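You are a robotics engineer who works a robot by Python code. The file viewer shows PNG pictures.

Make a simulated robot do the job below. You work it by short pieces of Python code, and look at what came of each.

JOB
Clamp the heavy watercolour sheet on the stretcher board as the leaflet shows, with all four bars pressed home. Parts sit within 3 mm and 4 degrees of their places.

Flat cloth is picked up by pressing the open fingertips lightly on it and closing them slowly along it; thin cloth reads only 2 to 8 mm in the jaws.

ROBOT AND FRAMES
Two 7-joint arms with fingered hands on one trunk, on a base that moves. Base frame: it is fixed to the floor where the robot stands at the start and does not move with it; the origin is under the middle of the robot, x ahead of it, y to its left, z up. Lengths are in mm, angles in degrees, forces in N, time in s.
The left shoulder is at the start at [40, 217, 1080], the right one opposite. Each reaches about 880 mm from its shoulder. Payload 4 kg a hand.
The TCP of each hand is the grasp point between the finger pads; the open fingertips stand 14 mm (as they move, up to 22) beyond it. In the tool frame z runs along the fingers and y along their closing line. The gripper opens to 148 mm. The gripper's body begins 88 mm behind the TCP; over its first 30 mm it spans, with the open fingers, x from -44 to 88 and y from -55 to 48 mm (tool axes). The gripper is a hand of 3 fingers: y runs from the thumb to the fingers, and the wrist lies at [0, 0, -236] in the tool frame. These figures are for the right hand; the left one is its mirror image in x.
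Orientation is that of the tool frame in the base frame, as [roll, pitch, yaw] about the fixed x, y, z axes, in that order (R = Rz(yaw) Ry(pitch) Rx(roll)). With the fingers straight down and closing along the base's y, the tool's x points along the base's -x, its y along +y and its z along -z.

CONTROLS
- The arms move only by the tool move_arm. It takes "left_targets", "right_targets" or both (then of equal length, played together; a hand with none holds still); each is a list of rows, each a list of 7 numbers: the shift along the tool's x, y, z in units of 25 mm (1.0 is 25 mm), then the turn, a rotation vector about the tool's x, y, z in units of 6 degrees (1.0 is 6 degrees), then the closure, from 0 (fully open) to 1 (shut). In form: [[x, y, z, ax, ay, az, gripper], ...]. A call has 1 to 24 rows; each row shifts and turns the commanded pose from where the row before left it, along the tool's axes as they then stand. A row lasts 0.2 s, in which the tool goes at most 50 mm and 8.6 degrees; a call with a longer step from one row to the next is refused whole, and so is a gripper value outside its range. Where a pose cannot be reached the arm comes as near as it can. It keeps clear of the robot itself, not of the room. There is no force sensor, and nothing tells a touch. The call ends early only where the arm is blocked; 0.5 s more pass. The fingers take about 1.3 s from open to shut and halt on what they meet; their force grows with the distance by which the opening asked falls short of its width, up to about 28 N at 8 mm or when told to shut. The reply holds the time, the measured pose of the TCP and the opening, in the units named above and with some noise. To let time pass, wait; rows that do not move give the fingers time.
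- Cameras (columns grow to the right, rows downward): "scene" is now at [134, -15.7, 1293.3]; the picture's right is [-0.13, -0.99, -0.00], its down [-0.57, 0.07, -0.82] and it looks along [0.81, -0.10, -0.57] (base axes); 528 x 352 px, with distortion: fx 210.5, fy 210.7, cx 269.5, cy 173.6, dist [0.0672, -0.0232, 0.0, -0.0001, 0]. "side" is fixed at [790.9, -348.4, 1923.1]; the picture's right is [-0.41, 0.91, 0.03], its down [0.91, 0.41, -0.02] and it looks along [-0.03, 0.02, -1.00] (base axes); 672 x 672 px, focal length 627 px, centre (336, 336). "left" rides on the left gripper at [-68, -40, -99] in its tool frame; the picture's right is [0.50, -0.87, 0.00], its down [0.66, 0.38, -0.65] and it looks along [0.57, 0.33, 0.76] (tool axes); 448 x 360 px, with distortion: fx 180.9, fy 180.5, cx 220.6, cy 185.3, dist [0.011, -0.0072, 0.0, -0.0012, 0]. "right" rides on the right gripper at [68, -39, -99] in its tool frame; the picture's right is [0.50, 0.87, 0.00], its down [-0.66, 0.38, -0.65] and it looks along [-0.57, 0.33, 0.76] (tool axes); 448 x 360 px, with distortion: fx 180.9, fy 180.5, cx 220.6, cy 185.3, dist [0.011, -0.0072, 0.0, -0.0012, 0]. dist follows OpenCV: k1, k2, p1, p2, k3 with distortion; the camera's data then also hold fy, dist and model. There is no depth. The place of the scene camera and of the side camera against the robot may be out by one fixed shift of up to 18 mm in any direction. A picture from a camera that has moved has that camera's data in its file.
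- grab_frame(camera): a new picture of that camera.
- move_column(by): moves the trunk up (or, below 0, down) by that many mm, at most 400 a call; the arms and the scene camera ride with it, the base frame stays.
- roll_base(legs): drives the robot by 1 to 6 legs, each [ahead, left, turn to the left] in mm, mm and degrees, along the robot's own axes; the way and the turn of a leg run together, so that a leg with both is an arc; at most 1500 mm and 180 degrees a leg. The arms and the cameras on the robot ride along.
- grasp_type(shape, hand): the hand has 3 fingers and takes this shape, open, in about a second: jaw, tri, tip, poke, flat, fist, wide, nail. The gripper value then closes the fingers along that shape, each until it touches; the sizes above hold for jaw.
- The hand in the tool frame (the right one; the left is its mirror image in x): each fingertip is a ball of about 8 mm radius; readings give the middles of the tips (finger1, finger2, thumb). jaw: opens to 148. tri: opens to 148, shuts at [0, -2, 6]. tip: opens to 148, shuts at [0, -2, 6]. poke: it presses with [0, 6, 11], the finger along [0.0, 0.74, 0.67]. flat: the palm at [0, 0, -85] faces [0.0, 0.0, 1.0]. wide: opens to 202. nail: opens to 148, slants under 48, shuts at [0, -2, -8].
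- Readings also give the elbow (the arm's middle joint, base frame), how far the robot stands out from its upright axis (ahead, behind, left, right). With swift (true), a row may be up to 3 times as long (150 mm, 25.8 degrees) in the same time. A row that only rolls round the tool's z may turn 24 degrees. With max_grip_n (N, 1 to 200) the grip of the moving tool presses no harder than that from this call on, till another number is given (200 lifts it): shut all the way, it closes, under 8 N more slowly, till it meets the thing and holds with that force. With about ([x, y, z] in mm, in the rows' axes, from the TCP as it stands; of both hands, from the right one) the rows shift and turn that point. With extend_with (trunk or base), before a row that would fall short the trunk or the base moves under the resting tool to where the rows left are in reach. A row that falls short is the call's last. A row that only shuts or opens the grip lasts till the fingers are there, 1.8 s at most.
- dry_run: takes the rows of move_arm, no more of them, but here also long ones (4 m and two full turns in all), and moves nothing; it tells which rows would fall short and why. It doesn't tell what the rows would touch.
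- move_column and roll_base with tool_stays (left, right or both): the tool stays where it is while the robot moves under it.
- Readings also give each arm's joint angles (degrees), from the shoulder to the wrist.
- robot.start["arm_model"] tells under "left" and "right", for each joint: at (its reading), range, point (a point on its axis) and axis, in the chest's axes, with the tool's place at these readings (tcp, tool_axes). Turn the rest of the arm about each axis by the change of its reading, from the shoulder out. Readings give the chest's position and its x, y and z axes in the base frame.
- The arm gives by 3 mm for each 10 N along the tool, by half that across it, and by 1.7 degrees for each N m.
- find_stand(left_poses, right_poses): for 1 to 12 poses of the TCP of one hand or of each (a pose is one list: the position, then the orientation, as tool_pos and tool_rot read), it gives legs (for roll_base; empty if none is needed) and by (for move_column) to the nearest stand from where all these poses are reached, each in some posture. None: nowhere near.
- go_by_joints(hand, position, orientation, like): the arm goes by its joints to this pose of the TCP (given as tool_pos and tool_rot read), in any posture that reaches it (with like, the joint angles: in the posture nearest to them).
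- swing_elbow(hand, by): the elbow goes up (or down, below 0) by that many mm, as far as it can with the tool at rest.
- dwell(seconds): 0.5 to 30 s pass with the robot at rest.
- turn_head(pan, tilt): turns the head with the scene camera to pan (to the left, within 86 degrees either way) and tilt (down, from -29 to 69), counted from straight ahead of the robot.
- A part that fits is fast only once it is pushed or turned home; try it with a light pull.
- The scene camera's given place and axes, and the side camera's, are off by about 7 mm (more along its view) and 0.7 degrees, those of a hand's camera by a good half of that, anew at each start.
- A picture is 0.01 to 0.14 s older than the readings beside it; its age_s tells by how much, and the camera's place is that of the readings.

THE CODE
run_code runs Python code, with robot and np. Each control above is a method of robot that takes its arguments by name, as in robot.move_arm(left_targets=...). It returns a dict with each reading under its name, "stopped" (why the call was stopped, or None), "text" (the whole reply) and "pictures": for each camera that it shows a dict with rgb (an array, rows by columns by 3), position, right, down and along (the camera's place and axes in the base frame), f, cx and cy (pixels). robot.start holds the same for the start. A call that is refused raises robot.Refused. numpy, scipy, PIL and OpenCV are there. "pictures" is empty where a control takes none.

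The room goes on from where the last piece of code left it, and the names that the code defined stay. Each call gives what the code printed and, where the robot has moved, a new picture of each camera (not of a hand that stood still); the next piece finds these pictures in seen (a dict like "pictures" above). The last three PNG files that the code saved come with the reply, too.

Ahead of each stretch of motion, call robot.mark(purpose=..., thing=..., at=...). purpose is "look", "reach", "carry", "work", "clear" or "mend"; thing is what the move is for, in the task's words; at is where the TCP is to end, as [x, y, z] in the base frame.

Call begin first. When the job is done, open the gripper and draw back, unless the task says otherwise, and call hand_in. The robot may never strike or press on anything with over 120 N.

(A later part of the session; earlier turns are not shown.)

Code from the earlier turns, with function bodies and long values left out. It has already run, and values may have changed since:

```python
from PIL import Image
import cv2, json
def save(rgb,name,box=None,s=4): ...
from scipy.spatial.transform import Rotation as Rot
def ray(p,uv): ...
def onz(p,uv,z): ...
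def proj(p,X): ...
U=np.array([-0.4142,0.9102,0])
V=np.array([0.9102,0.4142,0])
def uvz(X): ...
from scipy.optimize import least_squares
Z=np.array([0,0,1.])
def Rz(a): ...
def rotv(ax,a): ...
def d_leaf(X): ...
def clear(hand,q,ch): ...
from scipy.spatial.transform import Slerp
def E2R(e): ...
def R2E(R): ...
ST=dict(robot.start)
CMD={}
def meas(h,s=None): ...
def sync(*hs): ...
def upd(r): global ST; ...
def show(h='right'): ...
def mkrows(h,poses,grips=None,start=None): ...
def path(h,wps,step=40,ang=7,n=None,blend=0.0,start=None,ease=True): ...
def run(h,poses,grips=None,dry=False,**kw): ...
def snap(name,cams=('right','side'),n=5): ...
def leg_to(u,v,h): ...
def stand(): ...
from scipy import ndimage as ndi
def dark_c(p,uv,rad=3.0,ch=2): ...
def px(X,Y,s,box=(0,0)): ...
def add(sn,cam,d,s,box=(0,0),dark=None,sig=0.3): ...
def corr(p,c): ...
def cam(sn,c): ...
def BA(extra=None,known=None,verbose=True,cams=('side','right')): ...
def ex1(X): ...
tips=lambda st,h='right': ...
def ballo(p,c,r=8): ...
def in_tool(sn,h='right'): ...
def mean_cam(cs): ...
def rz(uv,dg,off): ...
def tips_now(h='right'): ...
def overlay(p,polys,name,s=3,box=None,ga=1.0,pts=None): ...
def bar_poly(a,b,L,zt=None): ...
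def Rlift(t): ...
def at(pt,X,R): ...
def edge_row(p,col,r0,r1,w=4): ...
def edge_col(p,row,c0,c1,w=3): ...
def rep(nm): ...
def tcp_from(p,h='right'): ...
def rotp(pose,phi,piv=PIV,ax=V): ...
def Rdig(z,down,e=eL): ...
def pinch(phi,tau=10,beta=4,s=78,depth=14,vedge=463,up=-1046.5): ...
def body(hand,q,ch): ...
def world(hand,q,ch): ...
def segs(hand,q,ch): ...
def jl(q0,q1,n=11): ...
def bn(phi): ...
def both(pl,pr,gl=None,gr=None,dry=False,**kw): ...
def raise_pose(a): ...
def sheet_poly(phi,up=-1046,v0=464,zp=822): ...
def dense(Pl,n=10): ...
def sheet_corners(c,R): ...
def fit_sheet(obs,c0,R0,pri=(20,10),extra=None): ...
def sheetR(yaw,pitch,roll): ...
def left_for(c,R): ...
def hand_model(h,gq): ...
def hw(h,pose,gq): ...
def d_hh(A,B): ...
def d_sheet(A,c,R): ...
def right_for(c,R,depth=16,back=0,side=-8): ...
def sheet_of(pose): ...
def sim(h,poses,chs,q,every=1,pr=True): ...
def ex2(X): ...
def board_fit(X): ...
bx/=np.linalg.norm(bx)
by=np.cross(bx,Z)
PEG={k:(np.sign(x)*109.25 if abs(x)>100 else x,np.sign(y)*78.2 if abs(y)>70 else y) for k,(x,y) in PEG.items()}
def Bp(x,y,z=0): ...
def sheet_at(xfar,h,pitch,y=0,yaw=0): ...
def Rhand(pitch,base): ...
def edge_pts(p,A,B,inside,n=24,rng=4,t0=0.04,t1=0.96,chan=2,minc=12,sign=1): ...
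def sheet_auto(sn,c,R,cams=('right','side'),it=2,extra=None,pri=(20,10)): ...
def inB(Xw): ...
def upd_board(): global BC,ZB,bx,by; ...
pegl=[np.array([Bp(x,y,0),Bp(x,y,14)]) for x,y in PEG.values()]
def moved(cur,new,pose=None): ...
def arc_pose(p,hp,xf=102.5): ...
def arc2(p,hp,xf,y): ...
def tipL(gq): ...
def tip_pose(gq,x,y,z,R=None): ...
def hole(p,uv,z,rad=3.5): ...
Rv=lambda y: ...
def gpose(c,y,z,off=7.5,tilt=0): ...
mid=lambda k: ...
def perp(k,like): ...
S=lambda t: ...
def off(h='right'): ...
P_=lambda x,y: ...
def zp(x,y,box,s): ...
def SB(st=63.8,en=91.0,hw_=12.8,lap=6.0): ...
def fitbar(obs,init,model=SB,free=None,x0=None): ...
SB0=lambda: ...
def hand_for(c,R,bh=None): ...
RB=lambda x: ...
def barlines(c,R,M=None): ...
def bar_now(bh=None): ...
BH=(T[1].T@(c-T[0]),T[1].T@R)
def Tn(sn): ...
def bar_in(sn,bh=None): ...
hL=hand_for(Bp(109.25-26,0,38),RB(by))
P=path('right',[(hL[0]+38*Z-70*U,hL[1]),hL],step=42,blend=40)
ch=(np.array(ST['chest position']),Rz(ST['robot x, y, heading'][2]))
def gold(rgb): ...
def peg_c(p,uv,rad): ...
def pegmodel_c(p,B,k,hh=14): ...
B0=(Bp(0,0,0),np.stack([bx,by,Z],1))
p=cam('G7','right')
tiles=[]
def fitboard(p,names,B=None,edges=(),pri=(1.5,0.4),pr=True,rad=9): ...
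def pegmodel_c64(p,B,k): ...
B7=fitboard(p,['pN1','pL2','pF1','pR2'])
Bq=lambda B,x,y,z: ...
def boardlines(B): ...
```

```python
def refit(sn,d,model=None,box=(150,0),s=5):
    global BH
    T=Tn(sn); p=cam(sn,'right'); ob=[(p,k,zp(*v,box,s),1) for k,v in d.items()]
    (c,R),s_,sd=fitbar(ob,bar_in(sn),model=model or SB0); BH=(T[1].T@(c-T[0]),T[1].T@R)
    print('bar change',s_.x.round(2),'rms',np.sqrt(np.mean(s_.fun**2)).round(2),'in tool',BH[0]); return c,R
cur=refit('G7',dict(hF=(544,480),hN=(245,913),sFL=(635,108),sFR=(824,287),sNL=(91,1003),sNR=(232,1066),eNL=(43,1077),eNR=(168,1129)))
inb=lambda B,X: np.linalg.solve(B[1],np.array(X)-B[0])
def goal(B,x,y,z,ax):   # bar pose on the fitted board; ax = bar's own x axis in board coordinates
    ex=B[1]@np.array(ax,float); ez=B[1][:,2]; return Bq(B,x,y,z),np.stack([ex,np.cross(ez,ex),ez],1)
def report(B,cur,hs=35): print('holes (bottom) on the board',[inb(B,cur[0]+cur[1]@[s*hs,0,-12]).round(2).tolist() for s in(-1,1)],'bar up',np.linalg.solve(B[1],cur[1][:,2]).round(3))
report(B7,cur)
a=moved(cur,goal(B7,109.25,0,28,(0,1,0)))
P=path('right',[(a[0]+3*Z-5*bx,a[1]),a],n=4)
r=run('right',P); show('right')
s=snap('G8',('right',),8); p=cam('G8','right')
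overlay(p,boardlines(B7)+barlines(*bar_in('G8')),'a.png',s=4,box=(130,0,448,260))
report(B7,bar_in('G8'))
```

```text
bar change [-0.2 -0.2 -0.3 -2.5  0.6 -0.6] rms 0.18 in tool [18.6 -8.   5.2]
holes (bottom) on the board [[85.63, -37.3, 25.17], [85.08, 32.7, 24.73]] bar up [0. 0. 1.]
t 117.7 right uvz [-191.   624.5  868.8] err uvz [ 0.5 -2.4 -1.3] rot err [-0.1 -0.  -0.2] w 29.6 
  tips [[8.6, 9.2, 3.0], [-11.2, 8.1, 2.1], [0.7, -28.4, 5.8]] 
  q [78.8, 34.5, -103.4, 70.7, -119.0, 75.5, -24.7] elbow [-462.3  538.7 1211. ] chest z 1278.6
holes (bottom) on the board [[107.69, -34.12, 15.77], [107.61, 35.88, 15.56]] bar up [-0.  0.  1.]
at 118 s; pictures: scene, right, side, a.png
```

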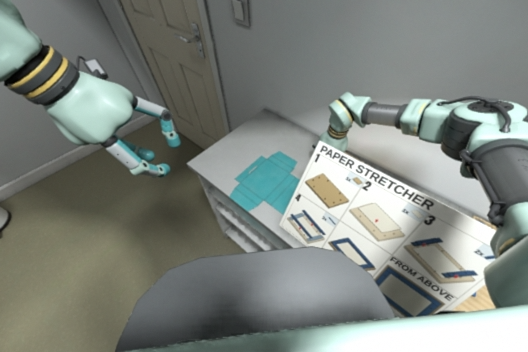

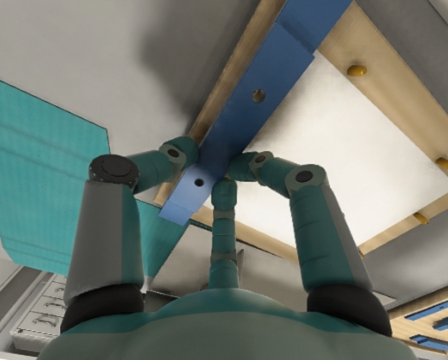

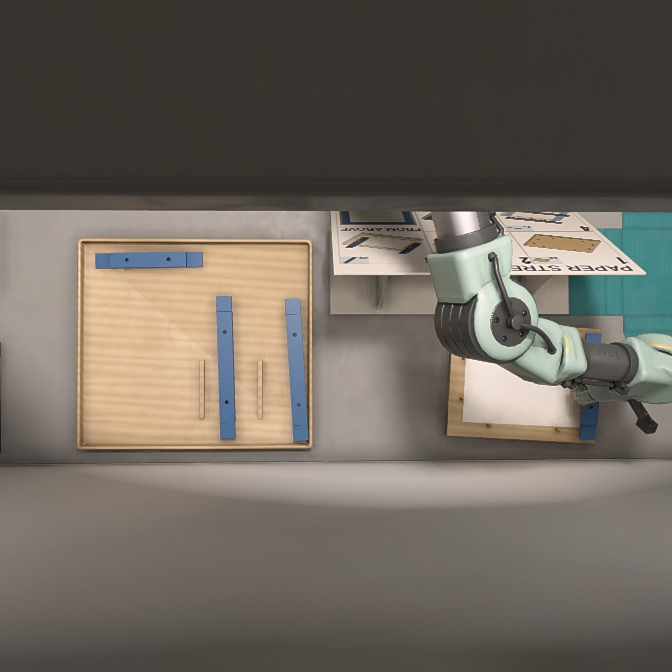

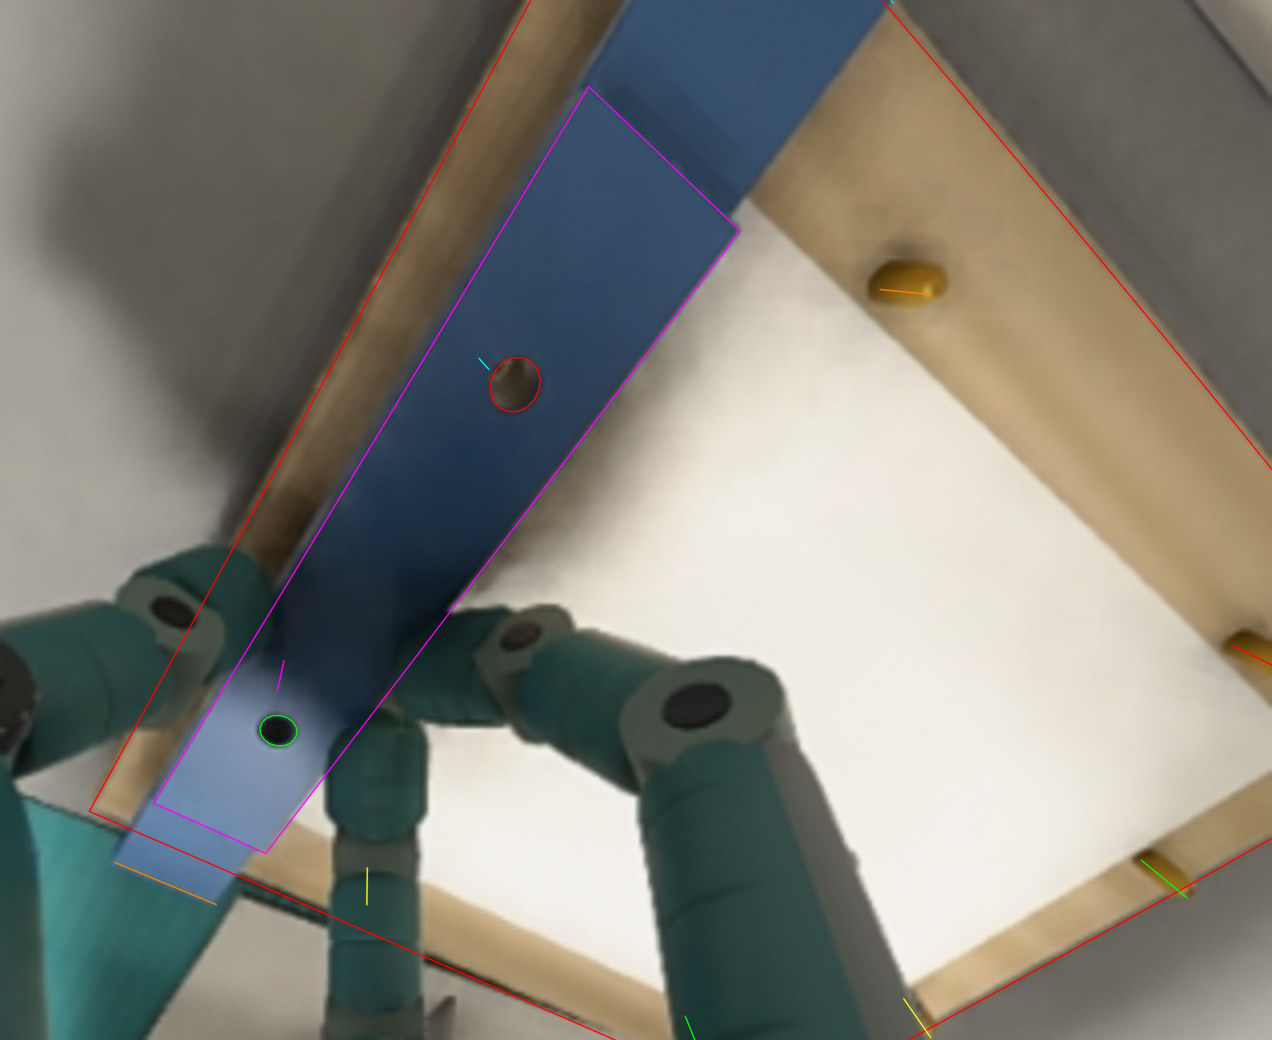

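```python
def woodmask(col): return (col[:,0]>1.18*col[:,2])&(col[:,0]>col[:,1])&(col[:,0]<2.2*col[:,2])
def paper(col): return (col[:,2]>0.83*col[:,0])&(col[:,0]>0.95*col[:,1])&(col[:,0]>140)
def grey(col): return (np.abs(col[:,0]-col[:,2])<0.14*col[:,0])&(np.abs(col[:,0]-col[:,1])<0.1*col[:,0])
SH=dict(x0=-105.,x1=105.,y0=-74.,y1=74.)
def side_cols(p,pts,A,Bv,inside,d=3):
    qa,qb=proj(p,[A,Bv]); t=(qb-qa)/np.linalg.norm(qb-qa); n=np.array([-t[1],t[0]]); n*=np.sign(n@(proj(p,inside)[0]-qa))
    f=lambda q:np.stack([ndi.map_coordinates(p['rgb'][...,k],[q[:,1],q[:,0]],order=1,mode='nearest') for k in range(3)],1)
    return f(pts+d*n),f(pts-d*n)
def edges_of(p,B,rng=3):
    out={}
    segs={'bL':((130,-100),(130,100)),'bR':((-130,-100),(-130,100)),'bF':((-130,100),(130,100)),'bN':((-130,-100),(130,-100))}
    for k,(a,b) in segs.items():
        A,Bv=Bq(B,*a,0),Bq(B,*b,0); pts=edge_pts(p,A,Bv,B[0],n=40,rng=rng,chan=lambda r:r[...,0]-r[...,2],minc=5)
        if len(pts):
            i,o=side_cols(p,pts,A,Bv,B[0]); pts=pts[woodmask(i)&grey(o)]
        if len(pts)>2: out[k]=(pts,0.)
    for k,(a,b) in SHE.items():
        A,Bv=Bq(B,*a,1),Bq(B,*b,1); pts=edge_pts(p,A,Bv,B[0],n=40,rng=rng,chan=2,minc=10)
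        if len(pts):
            i,o=side_cols(p,pts,A,Bv,B[0]); pts=pts[paper(i)&woodmask(o)]
        if len(pts)>2: out[k]=(pts,1.)
    return out
SHE={'sL':((105,-74),(105,74)),'sR':((-105,-74),(-105,74)),'sF':((-105,74),(105,74)),'sN':((-105,-74),(105,-74))}
def onB(p,B,uv,z):
    d=np.array([ray(p,u) for u in uv]).reshape(-1,3) if False else None
    P0=onz(p,uv,0); P1=np.array(p['position']); n=B[1][:,2]; t=((B[0]+z*n-P1)@n)/((P0-P1)@n); X_=P1+(P0-P1)*t[:,None]
    return np.linalg.solve(B[1],(X_-B[0]).T).T
p7=cam('G7','right'); E7=edges_of(p7,B7)
for k,(pts,z) in E7.items():
    Q=onB(p7,B7,pts,z); a=0 if k[1] in 'LR' else 1; co=np.polyfit(Q[:,1-a],Q[:,a],1); print(k,len(pts),'offset',co[1].round(2),'slope deg',np.degrees(co[0]).round(2),'range',Q[:,1-a].min().round(),Q[:,1-a].max().round(),'mean',Q[:,a].mean().round(2),'sd',np.std(Q[:,a]-np.polyval(co,Q[:,1-a])).round(2))
p=cam('G8','right'); B8=fitboard(p,['pF2','pR2'],B7,pri=(0.7,0.15),rad=13); E8=edges_of(p,B8)
for k,(pts,z) in E8.items():
    Q=onB(p,B8,pts,z); a=0 if k[1] in 'LR' else 1; co=np.polyfit(Q[:,1-a],Q[:,a],1); print(k,len(pts),'offset',co[1].round(2),'slope deg',np.degrees(co[0]).round(2),'range',Q[:,1-a].min().round(),Q[:,1-a].max().round(),'mean',Q[:,a].mean().round(2),'sd',np.std(Q[:,a]-np.polyval(co,Q[:,1-a])).round(2))
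report(B8,bar_in('G8'))
```

```text
bL 22 offset 130.06 slope deg -0.13 range -50.0 50.0 mean 130.06 sd 0.04
bR 22 offset -129.73 slope deg -0.04 range -31.0 73.0 mean -129.74 sd 0.18
bF 20 offset 99.64 slope deg 0.02 range -64.0 52.0 mean 99.64 sd 0.03
bN 17 offset -99.78 slope deg -0.28 range -95.0 3.0 mean -99.56 sd 0.16
sR 25 offset -105.1 slope deg 0.26 range -19.0 68.0 mean -104.99 sd 0.14
sF 30 offset 73.94 slope deg -0.39 range -96.0 57.0 mean 74.06 sd 0.05
sN 18 offset -75.02 slope deg -0.53 range -67.0 57.0 mean -74.89 sd 0.16
board shift [ 0.3  1.1 -0.3  0.   0.1 -0. ] res [-0.  -0.   0.   0.1]
bL 21 offset 130.29 slope deg -0.02 range -92.0 68.0 mean 130.29 sd 0.11
bR 17 offset -129.39 slope deg -0.3 range -35.0 50.0 mean -129.41 sd 0.1
bF 16 offset 99.61 slope deg 0.04 range -15.0 77.0 mean 99.63 sd 0.03
bN 14 offset -99.32 slope deg -0.4 range -70.0 9.0 mean -99.11 sd 0.13
sR 26 offset -104.86 slope deg 0.03 range -30.0 61.0 mean -104.85 sd 0.11
sF 31 offset 73.88 slope deg -0.36 range -72.0 87.0 mean 73.81 sd 0.04
sN 20 offset -74.63 slope deg -0.46 range -42.0 82.0 mean -74.7 sd 0.13
holes (bottom) on the board [[107.42, -35.28, 15.84], [107.34, 34.72, 15.65]] bar up [0. 0. 1.]
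at 118 s; pictures: none, as the robot has not moved
```

```python
EL={'bL':(0,130.06,0),'bR':(0,-129.7,0),'bF':(1,99.64,0),'bN':(1,-99.6,-0.2),'sR':(0,-105.05,0.3),'sF':(1,73.97,-0.38),'sN':(1,-74.9,-0.45),'sL':(0,105.0,0.38)}
def fitB(p,names,B,pri=(1.5,0.4),rad=12,skip=('sL',),it=2):
    for n_ in range(it):
        cs={k:peg_c(p,pegmodel_c64(p,B,k),rad) for k in names}; E={k:v for k,v in edges_of(p,B,4 if n_==0 else 2).items() if k not in skip}
        def un(x): return B[0]+x[0]*bx+x[1]*by+x[2]*Z, Rot.from_rotvec(np.radians(x[3]*bx+x[4]*by+x[5]*Z)).as_matrix()@B[1]
        def f(x):
            b=un(x); e=[(pegmodel_c64(p,b,k)-cs[k])/0.3 for k in names]
            for k,(pts,z) in E.items():
                a,o,sl=EL[k]; Q=onB(p,b,pts,z); d=np.linalg.norm(b[0]+Q@b[1].T-p['position'],axis=1)
                e.append((Q[:,a]-o-np.radians(sl)*Q[:,1-a])/(0.6*(d/150)**2))
            tl=np.cross(Z,b[1][:,2])
            return np.concatenate(e+[[x[2]/pri[0]],np.degrees(tl[:2])/0.25,[x[5]/pri[1]]])
        s=least_squares(f,np.zeros(6),loss='soft_l1'); B=un(s.x)
    print('board at',inB(B[0]).round(2),'yaw',np.degrees(np.arctan2(B[1][:,0]@by,B[1][:,0]@bx)).round(2),'edges',{k:len(v[0]) for k,v in E.items()},'rms',np.sqrt(np.mean(s.fun**2)).round(2),'peg res',(s.fun[:2*len(names)]*.3).round(1))
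    return B
B8=fitB(p,['pF2','pR2'],B8); report(B8,bar_in('G8'))
a=moved(bar_in('G8'),goal(B8,109.25,0,26.3,(0,1,0)))
r=run('right',[(a[0]+0.7*Z,a[1]),a])
s=snap('G9',('right',),6); p=cam('G9','right')
B9=fitB(p,['pF2','pR2'],B8); report(B9,bar_in('G9'))
overlay(p,boardlines(B9)+barlines(*bar_in('G9')),'a.png',s=4,box=(130,0,448,260))
save(p['rgb'],'b.png',(240,78,276,114),16)
```

```text
board at [-1.1  1.2  0.6] yaw 0.02 edges {'bL': 21, 'bR': 19, 'bF': 16, 'bN': 14, 'sR': 26, 'sF': 31, 'sN': 20} rms 0.2 peg res [-0.1 -0.1 -0.   0.2]
holes (bottom) on the board [[107.23, -35.21, 16.1], [107.17, 34.79, 15.71]] bar up [-0.  0.  1.]
board at [ 0.1  0.1 -0.7] yaw 0.08 edges {'bL': 20, 'bR': 17, 'bF': 16, 'bN': 16, 'sR': 25, 'sF': 30, 'sN': 20} rms 0.14 peg res [-0.1 -0.1 -0.1  0.2]
holes (bottom) on the board [[109.3, -34.81, 14.92], [109.15, 35.19, 14.65]] bar up [-0.  0.  1.]
at 118 s; pictures: scene, side, a.png, b.png
```

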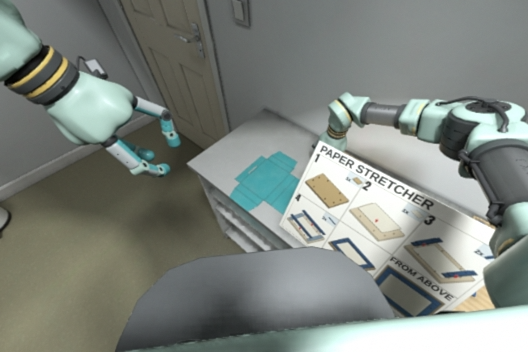

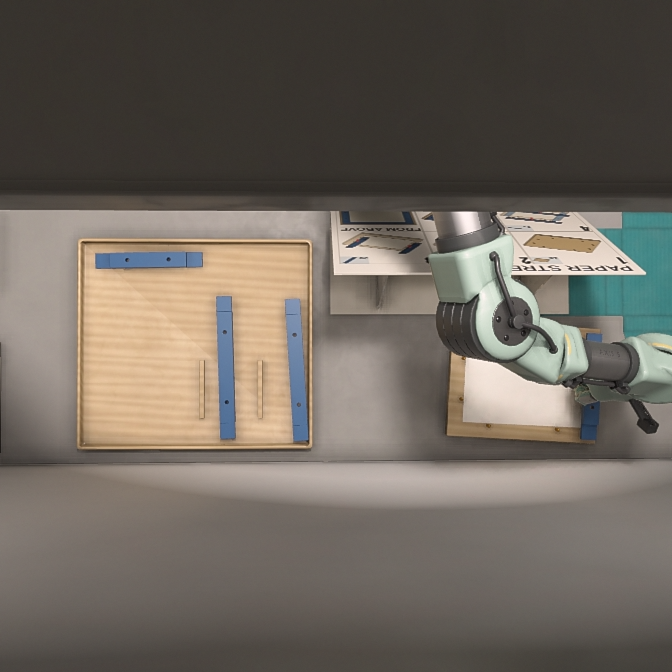

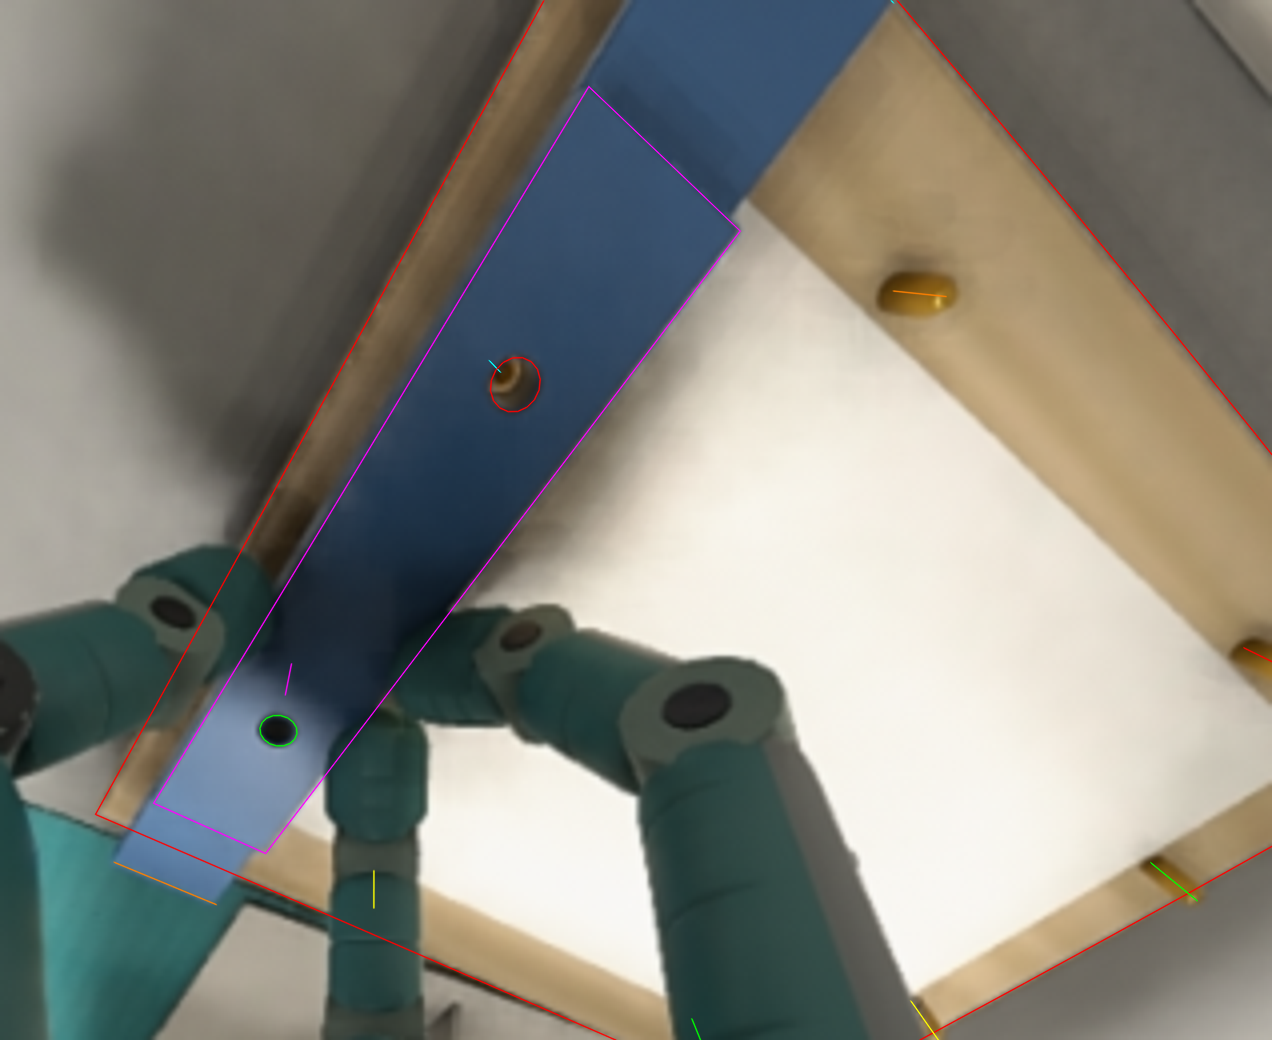

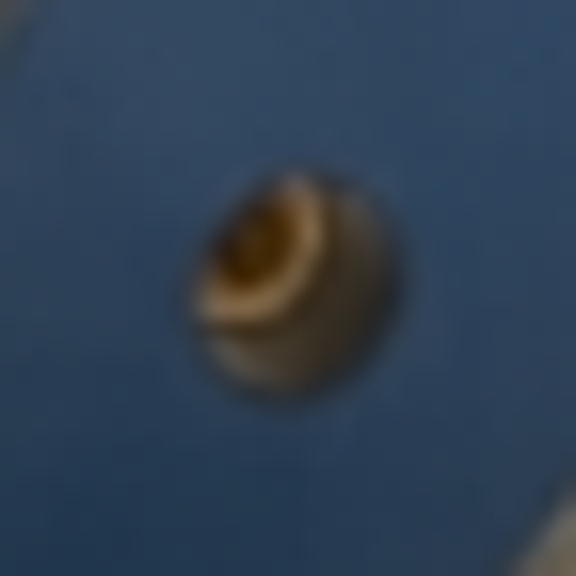

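```python
p_,R=CMD['right']
r=run('right',[(p_-z*Z,R) for z in (2,4,6,8)]); show('right')
s=snap('H0',('right',),6); p=cam('H0','right')
BH0=fitB(p,['pF2','pR2'],B9); report(BH0,bar_in('H0'))
overlay(p,boardlines(BH0)+barlines(*bar_in('H0')),'a.png',s=5,box=(150,0,370,240))
```

```text
t 119.5 right uvz [-190.4  625.4  858.6] err uvz [-0.9 -1.8 -1.8] rot err [-0.2 -0.3  0. ] w 29.6 
  tips [[8.6, 9.2, 3.0], [-11.2, 8.1, 2.1], [0.7, -28.4, 5.8]] 
  q [77.7, 33.7, -103.3, 69.1, -118.9, 74.7, -25.1] elbow [-457.5  536.6 1207. ] chest z 1278.6
board at [-0.7  0.2  0.3] yaw -0.0 edges {'bL': 23, 'bR': 16, 'bF': 13, 'bN': 17, 'sR': 23, 'sF': 29, 'sN': 20} rms 0.23 peg res [-0.1 -0.1 -0.1  0.2]
holes (bottom) on the board [[109.08, -34.87, 7.69], [108.92, 35.13, 7.38]] bar up [-0.  0.  1.]
at 119 s; pictures: scene, right, side, a.png
```

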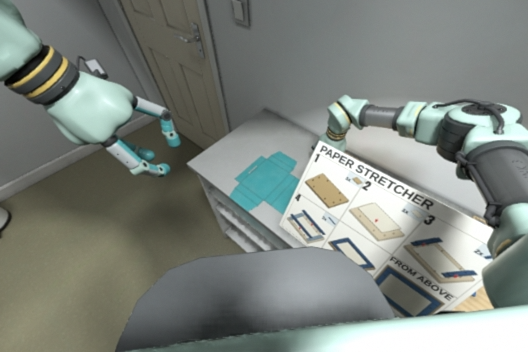

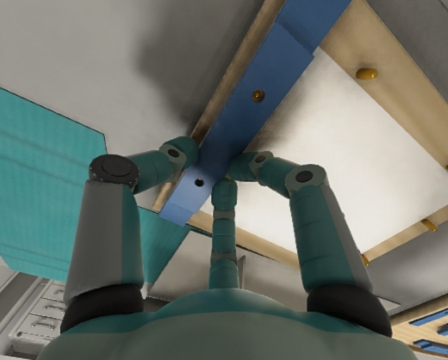

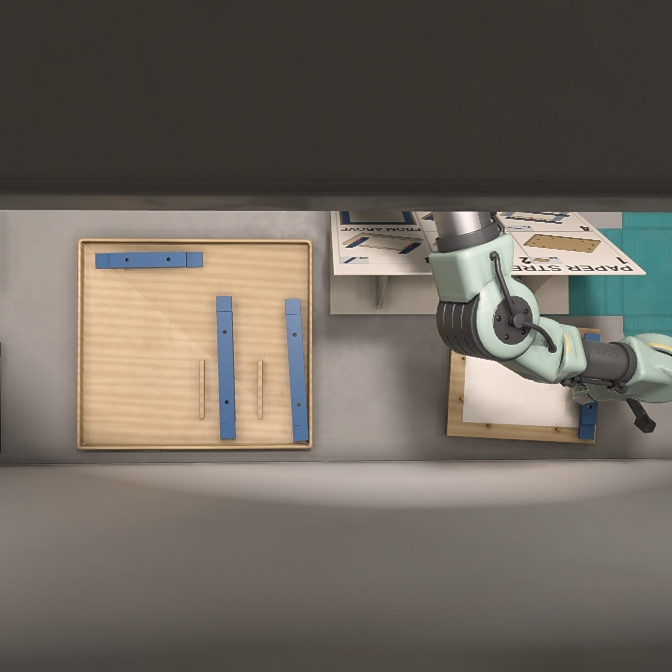

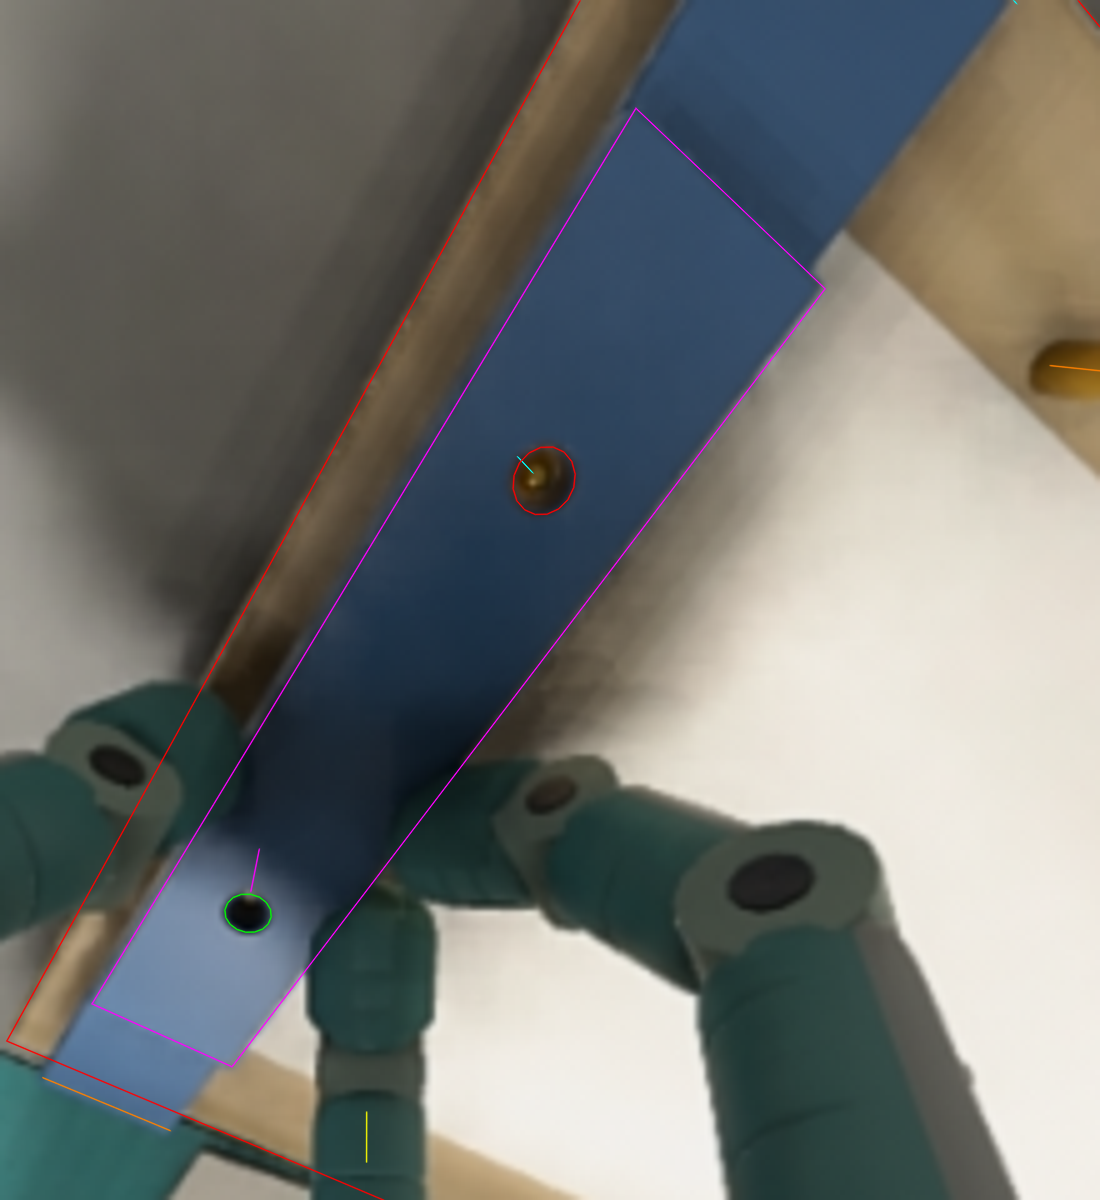

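```python
p_,R=CMD['right']
r=run('right',[(p_-z*Z,R) for z in (2.5,5,7)]); show('right')
s=snap('H1',('right',),6); p=cam('H1','right')
BH1=fitB(p,['pF2','pR2'],BH0); report(BH1,bar_in('H1'))
overlay(p,boardlines(BH1)+barlines(*bar_in('H1')),'a.png',s=5,box=(150,0,370,240))
```

```text
t 120.3 right uvz [-189.1  624.5  854.2] err uvz [ 0.4 -2.7  0.8] rot err [ 0.  -0.2  0.1] w 30.0 
  tips [[8.6, 9.2, 3.0], [-11.2, 8.1, 2.1], [0.1, -26.7, 5.6]] 
  q [77.1, 33.3, -103.2, 68.3, -119.0, 74.1, -25.1] elbow [-458.   534.1 1200. ] chest z 1278.5
board at [-0.4  1.8 -1.4] yaw 0.1 edges {'bL': 20, 'bR': 14, 'bF': 11, 'bN': 17, 'sR': 22, 'sF': 27, 'sN': 20} rms 0.15 peg res [-0.1 -0.   0.   0.2]
holes (bottom) on the board [[109.23, -34.88, 2.35], [109.06, 35.12, 2.2]] bar up [-0.  0.  1.]
at 120 s; pictures: scene, right, side, a.png
```

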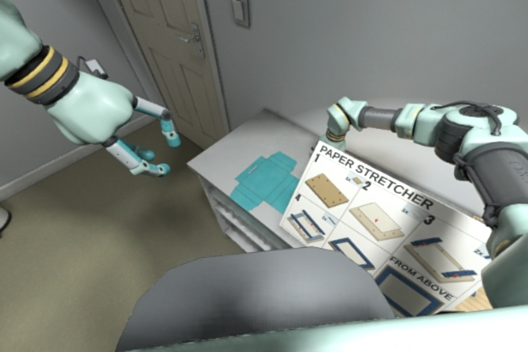

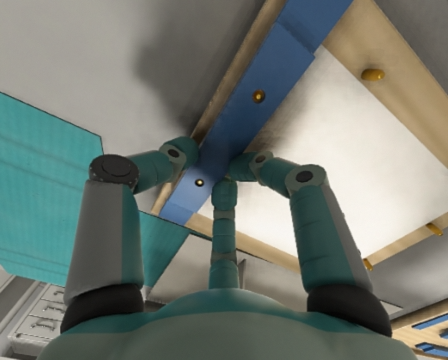

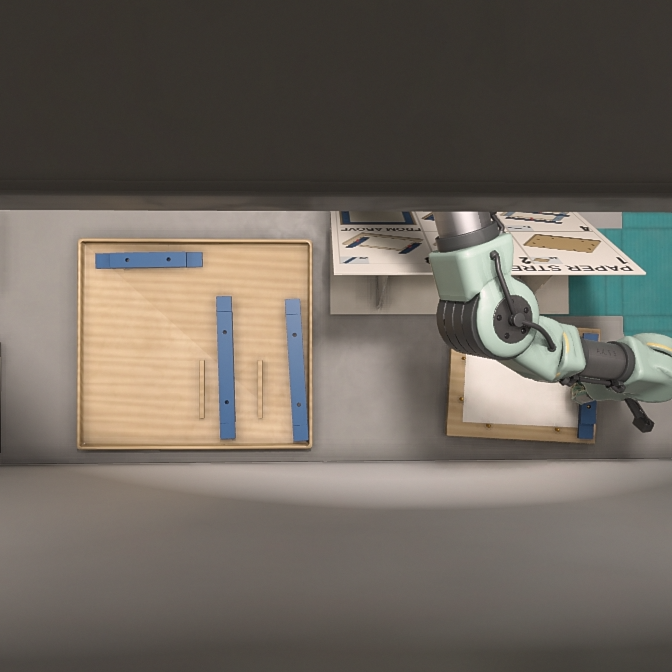

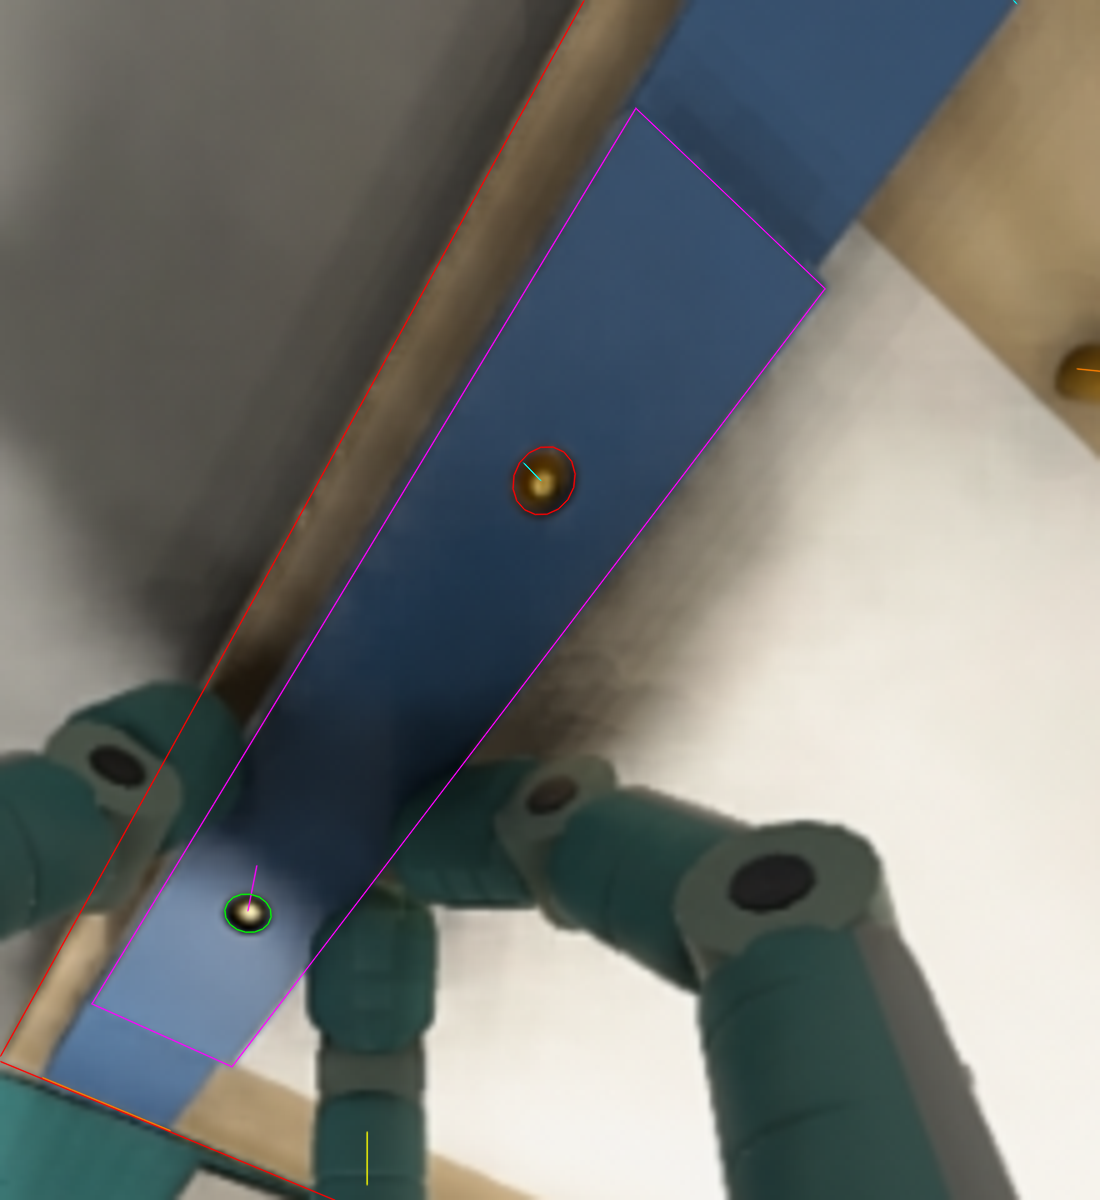

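```python
ch=(np.array(ST['chest position']),Rz(ST['robot x, y, heading'][2]))
q=np.array(ST['right_joint angles'])
print(clear('right',q,ch))
def presspose(k,y,z,tilt=0,dy=0,dx=0):
    R=rotv(bx,-tilt)@Rv(y); return at(np.array([0,0,6.]),Bp(PEG[k][0]+dx,PEG[k][1]+dy,z),R)
for tilt in (0,4):
    print('tilt',tilt, uvz(presspose('pL2',-bx,22,tilt)[1][:,2]))
    sim('right',[presspose('pL1',-bx,22,tilt),presspose('pL2',-bx,22,tilt),presspose('pL2',-bx,8,tilt)],ch,q)
print(uvz(CMD['right'][1][:,2]))
```

```text
{'up': 125, 'fore': 107, 'hand': 120, 'wall': 169, 'elbow': [-454.0, 536.0, 1203.0]}
tilt 0 [ 0.  0. -1.]
   [  77.7   28.7 -102.9   60.2 -113.2   81.1  -31.6] 0.0 {'up': 124, 'fore': 109, 'hand': 130, 'wall': 160, 'elbow': [-425.0, 526.0, 1204.0]}
   [  75.8   20.6 -100.4   29.9 -107.4   84.2  -56.1] 0.0 {'up': 104, 'fore': 101, 'hand': 199, 'wall': 90, 'elbow': [-381.0, 502.0, 1189.0]}
   [  74.    18.4  -99.8   24.8 -106.7   83.3  -58.7] 0.0 {'up': 92, 'fore': 88, 'hand': 199, 'wall': 90, 'elbow': [-371.0, 493.0, 1178.0]}
tilt 4 [-0.   0.1 -1. ]
   [  78.5   29.2 -104.6   64.8 -117.5   79.7  -25.2] 0.0 {'up': 128, 'fore': 103, 'hand': 114, 'wall': 177, 'elbow': [-428.0, 528.0, 1207.0]}
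   [  76.7   23.9 -102.    40.2 -111.3   80.5  -46. ] 0.0 {'up': 113, 'fore': 109, 'hand': 183, 'wall': 107, 'elbow': [-399.0, 513.0, 1195.0]}
   [  75.    22.6 -101.5   37.1 -110.9   79.3  -47.3] 0.0 {'up': 102, 'fore': 97, 'hand': 182, 'wall': 107, 'elbow': [-393.0, 507.0, 1185.0]}
[ 0.1  0.1 -1. ]
at 120 s; pictures: none, as the robot has not moved
```

```python
OFF=-0.5*U-2*V-1.5*Z
def pp(k,y,z,tilt=0,**kw): a=presspose(k,y,z,tilt,**kw); return (a[0]-OFF,a[1])
robot.mark(purpose='work',thing='short bar (press it home over each peg)',at=[float(x) for x in presspose('pL1',-bx,20,4)[0]])
p_,R=CMD['right']; a=pp('pL1',-bx,27,4)
mid_=lambda A,Bb,t:((1-t)*A[0]+t*Bb[0],Slerp([0,1],Rot.from_matrix([A[1],Bb[1]]))(t).as_matrix())
up=(p_+18*Z,R)
P=[(p_+1*Z,R),(p_+2.5*Z,R),(p_+6*Z,R),(p_+14*Z,R),mid_(up,a,0.3),mid_(up,a,0.8),a,pp('pL1',-bx,25,4)]
r=run('right',P,[0.69,0.69,0.69,0.69,0.75,0.9,1,1],max_grip_n=200); show('right')
s=snap('H2',('right',),6); p=cam('H2','right')
print(np.array([inB(t) for t in tips(ST)]))
save(p['rgb'],'a.png',(150,0,370,240),5)
```

```text
t 122.5 right uvz [-178.4  608.   871.5] err uvz [-0.2 -2.8  0.6] rot err [-0.2  0.1 -0.3] w 9.9 
  tips [[7.8, 4.8, 6.9], [-18.9, 15.6, 6.2], [-0.4, -10.2, 5.5]] 
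  q [79.7, 29.8, -105.0, 67.2, -118.3, 80.4, -24.0] elbow [-431.9  530.5 1210.8] chest z 1278.3
[[104.7 -27.9  26.8]
 [ 93.8 -54.6  25.6]
 [119.7 -36.3  27.5]]
at 123 s; pictures: scene, right, side, a.png
```

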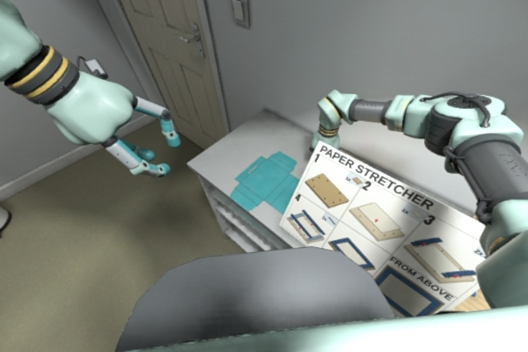

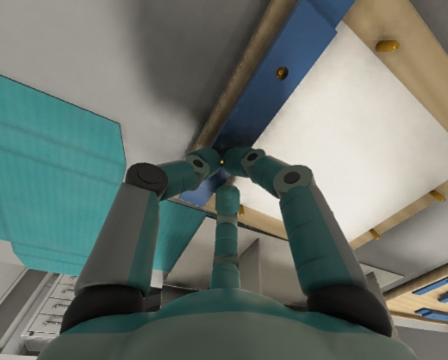

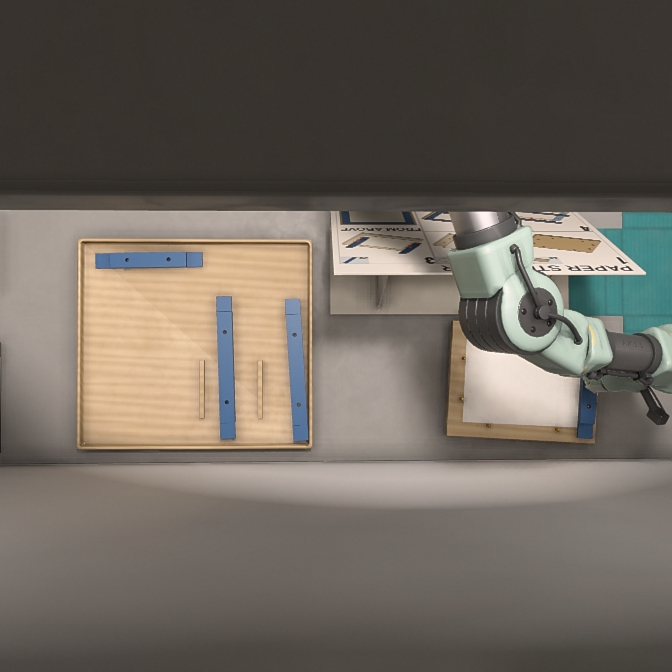

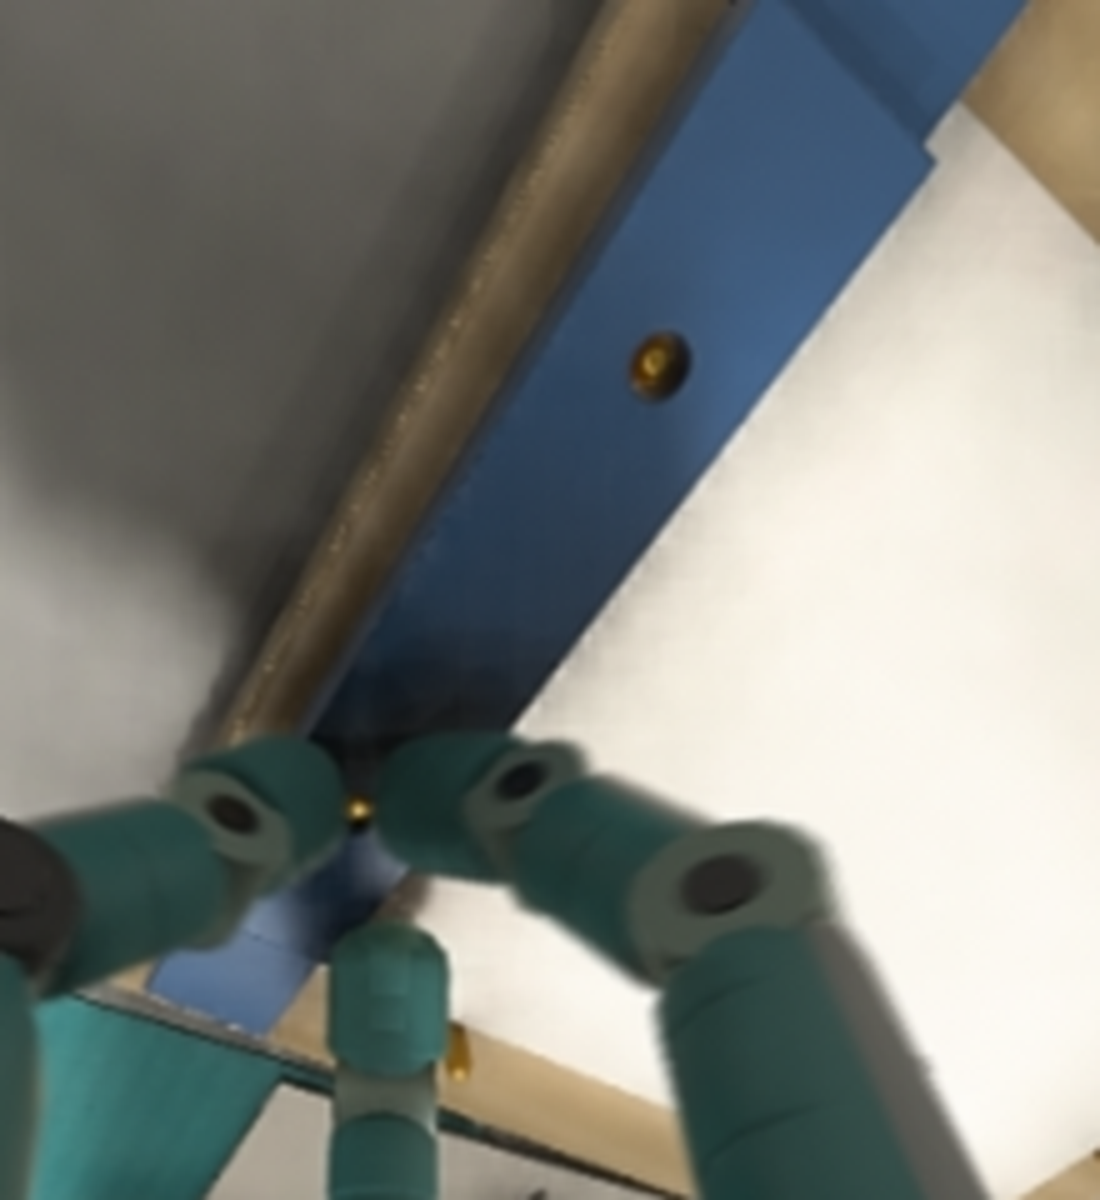

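```python
OFF=-0.3*U-2.5*V-0.5*Z
P=[pp('pL1',-bx,z,4) for z in (24.5,24,22,19,16,13,10,10)]
r=run('right',P,1.0); show('right')
s=snap('H3',('right',),6); p=cam('H3','right')
print(np.array([inB(t) for t in tips(ST)]))
B=fitB(p,['pF2','pR2'],B0); print('tcp over board',inb(B,Tn('H3')[0]))
save(p['rgb'],'a.png',(150,0,370,240),5)
```

```text
t 125.1 right uvz [-175.8  609.7  867.2] err uvz [ 2.5 -1.6 12.3] rot err [0.2 0.2 0. ] w 0.0 
  tips [[2.1, 6.4, 5.4], [-7.4, 2.8, 5.4], [-0.2, -2.7, 4.6]] 
  q [78.9, 29.0, -104.5, 64.7, -117.6, 79.7, -25.2] elbow [-429.   525.7 1208.8] chest z 1277.8
[[105.8 -32.2  23.5]
 [109.4 -41.7  22.9]
 [114.9 -34.6  24.2]]
board at [2.2 0.9 0.5] yaw 0.85 edges {'bL': 13, 'bR': 22, 'bF': 5, 'bN': 3, 'sR': 30, 'sF': 24, 'sN': 10} rms 0.53 peg res [-0.7 -1.1 -0.   0.5]
tcp over board [108.9 -35.4  28.6]
at 125 s; pictures: scene, right, side, a.png
```

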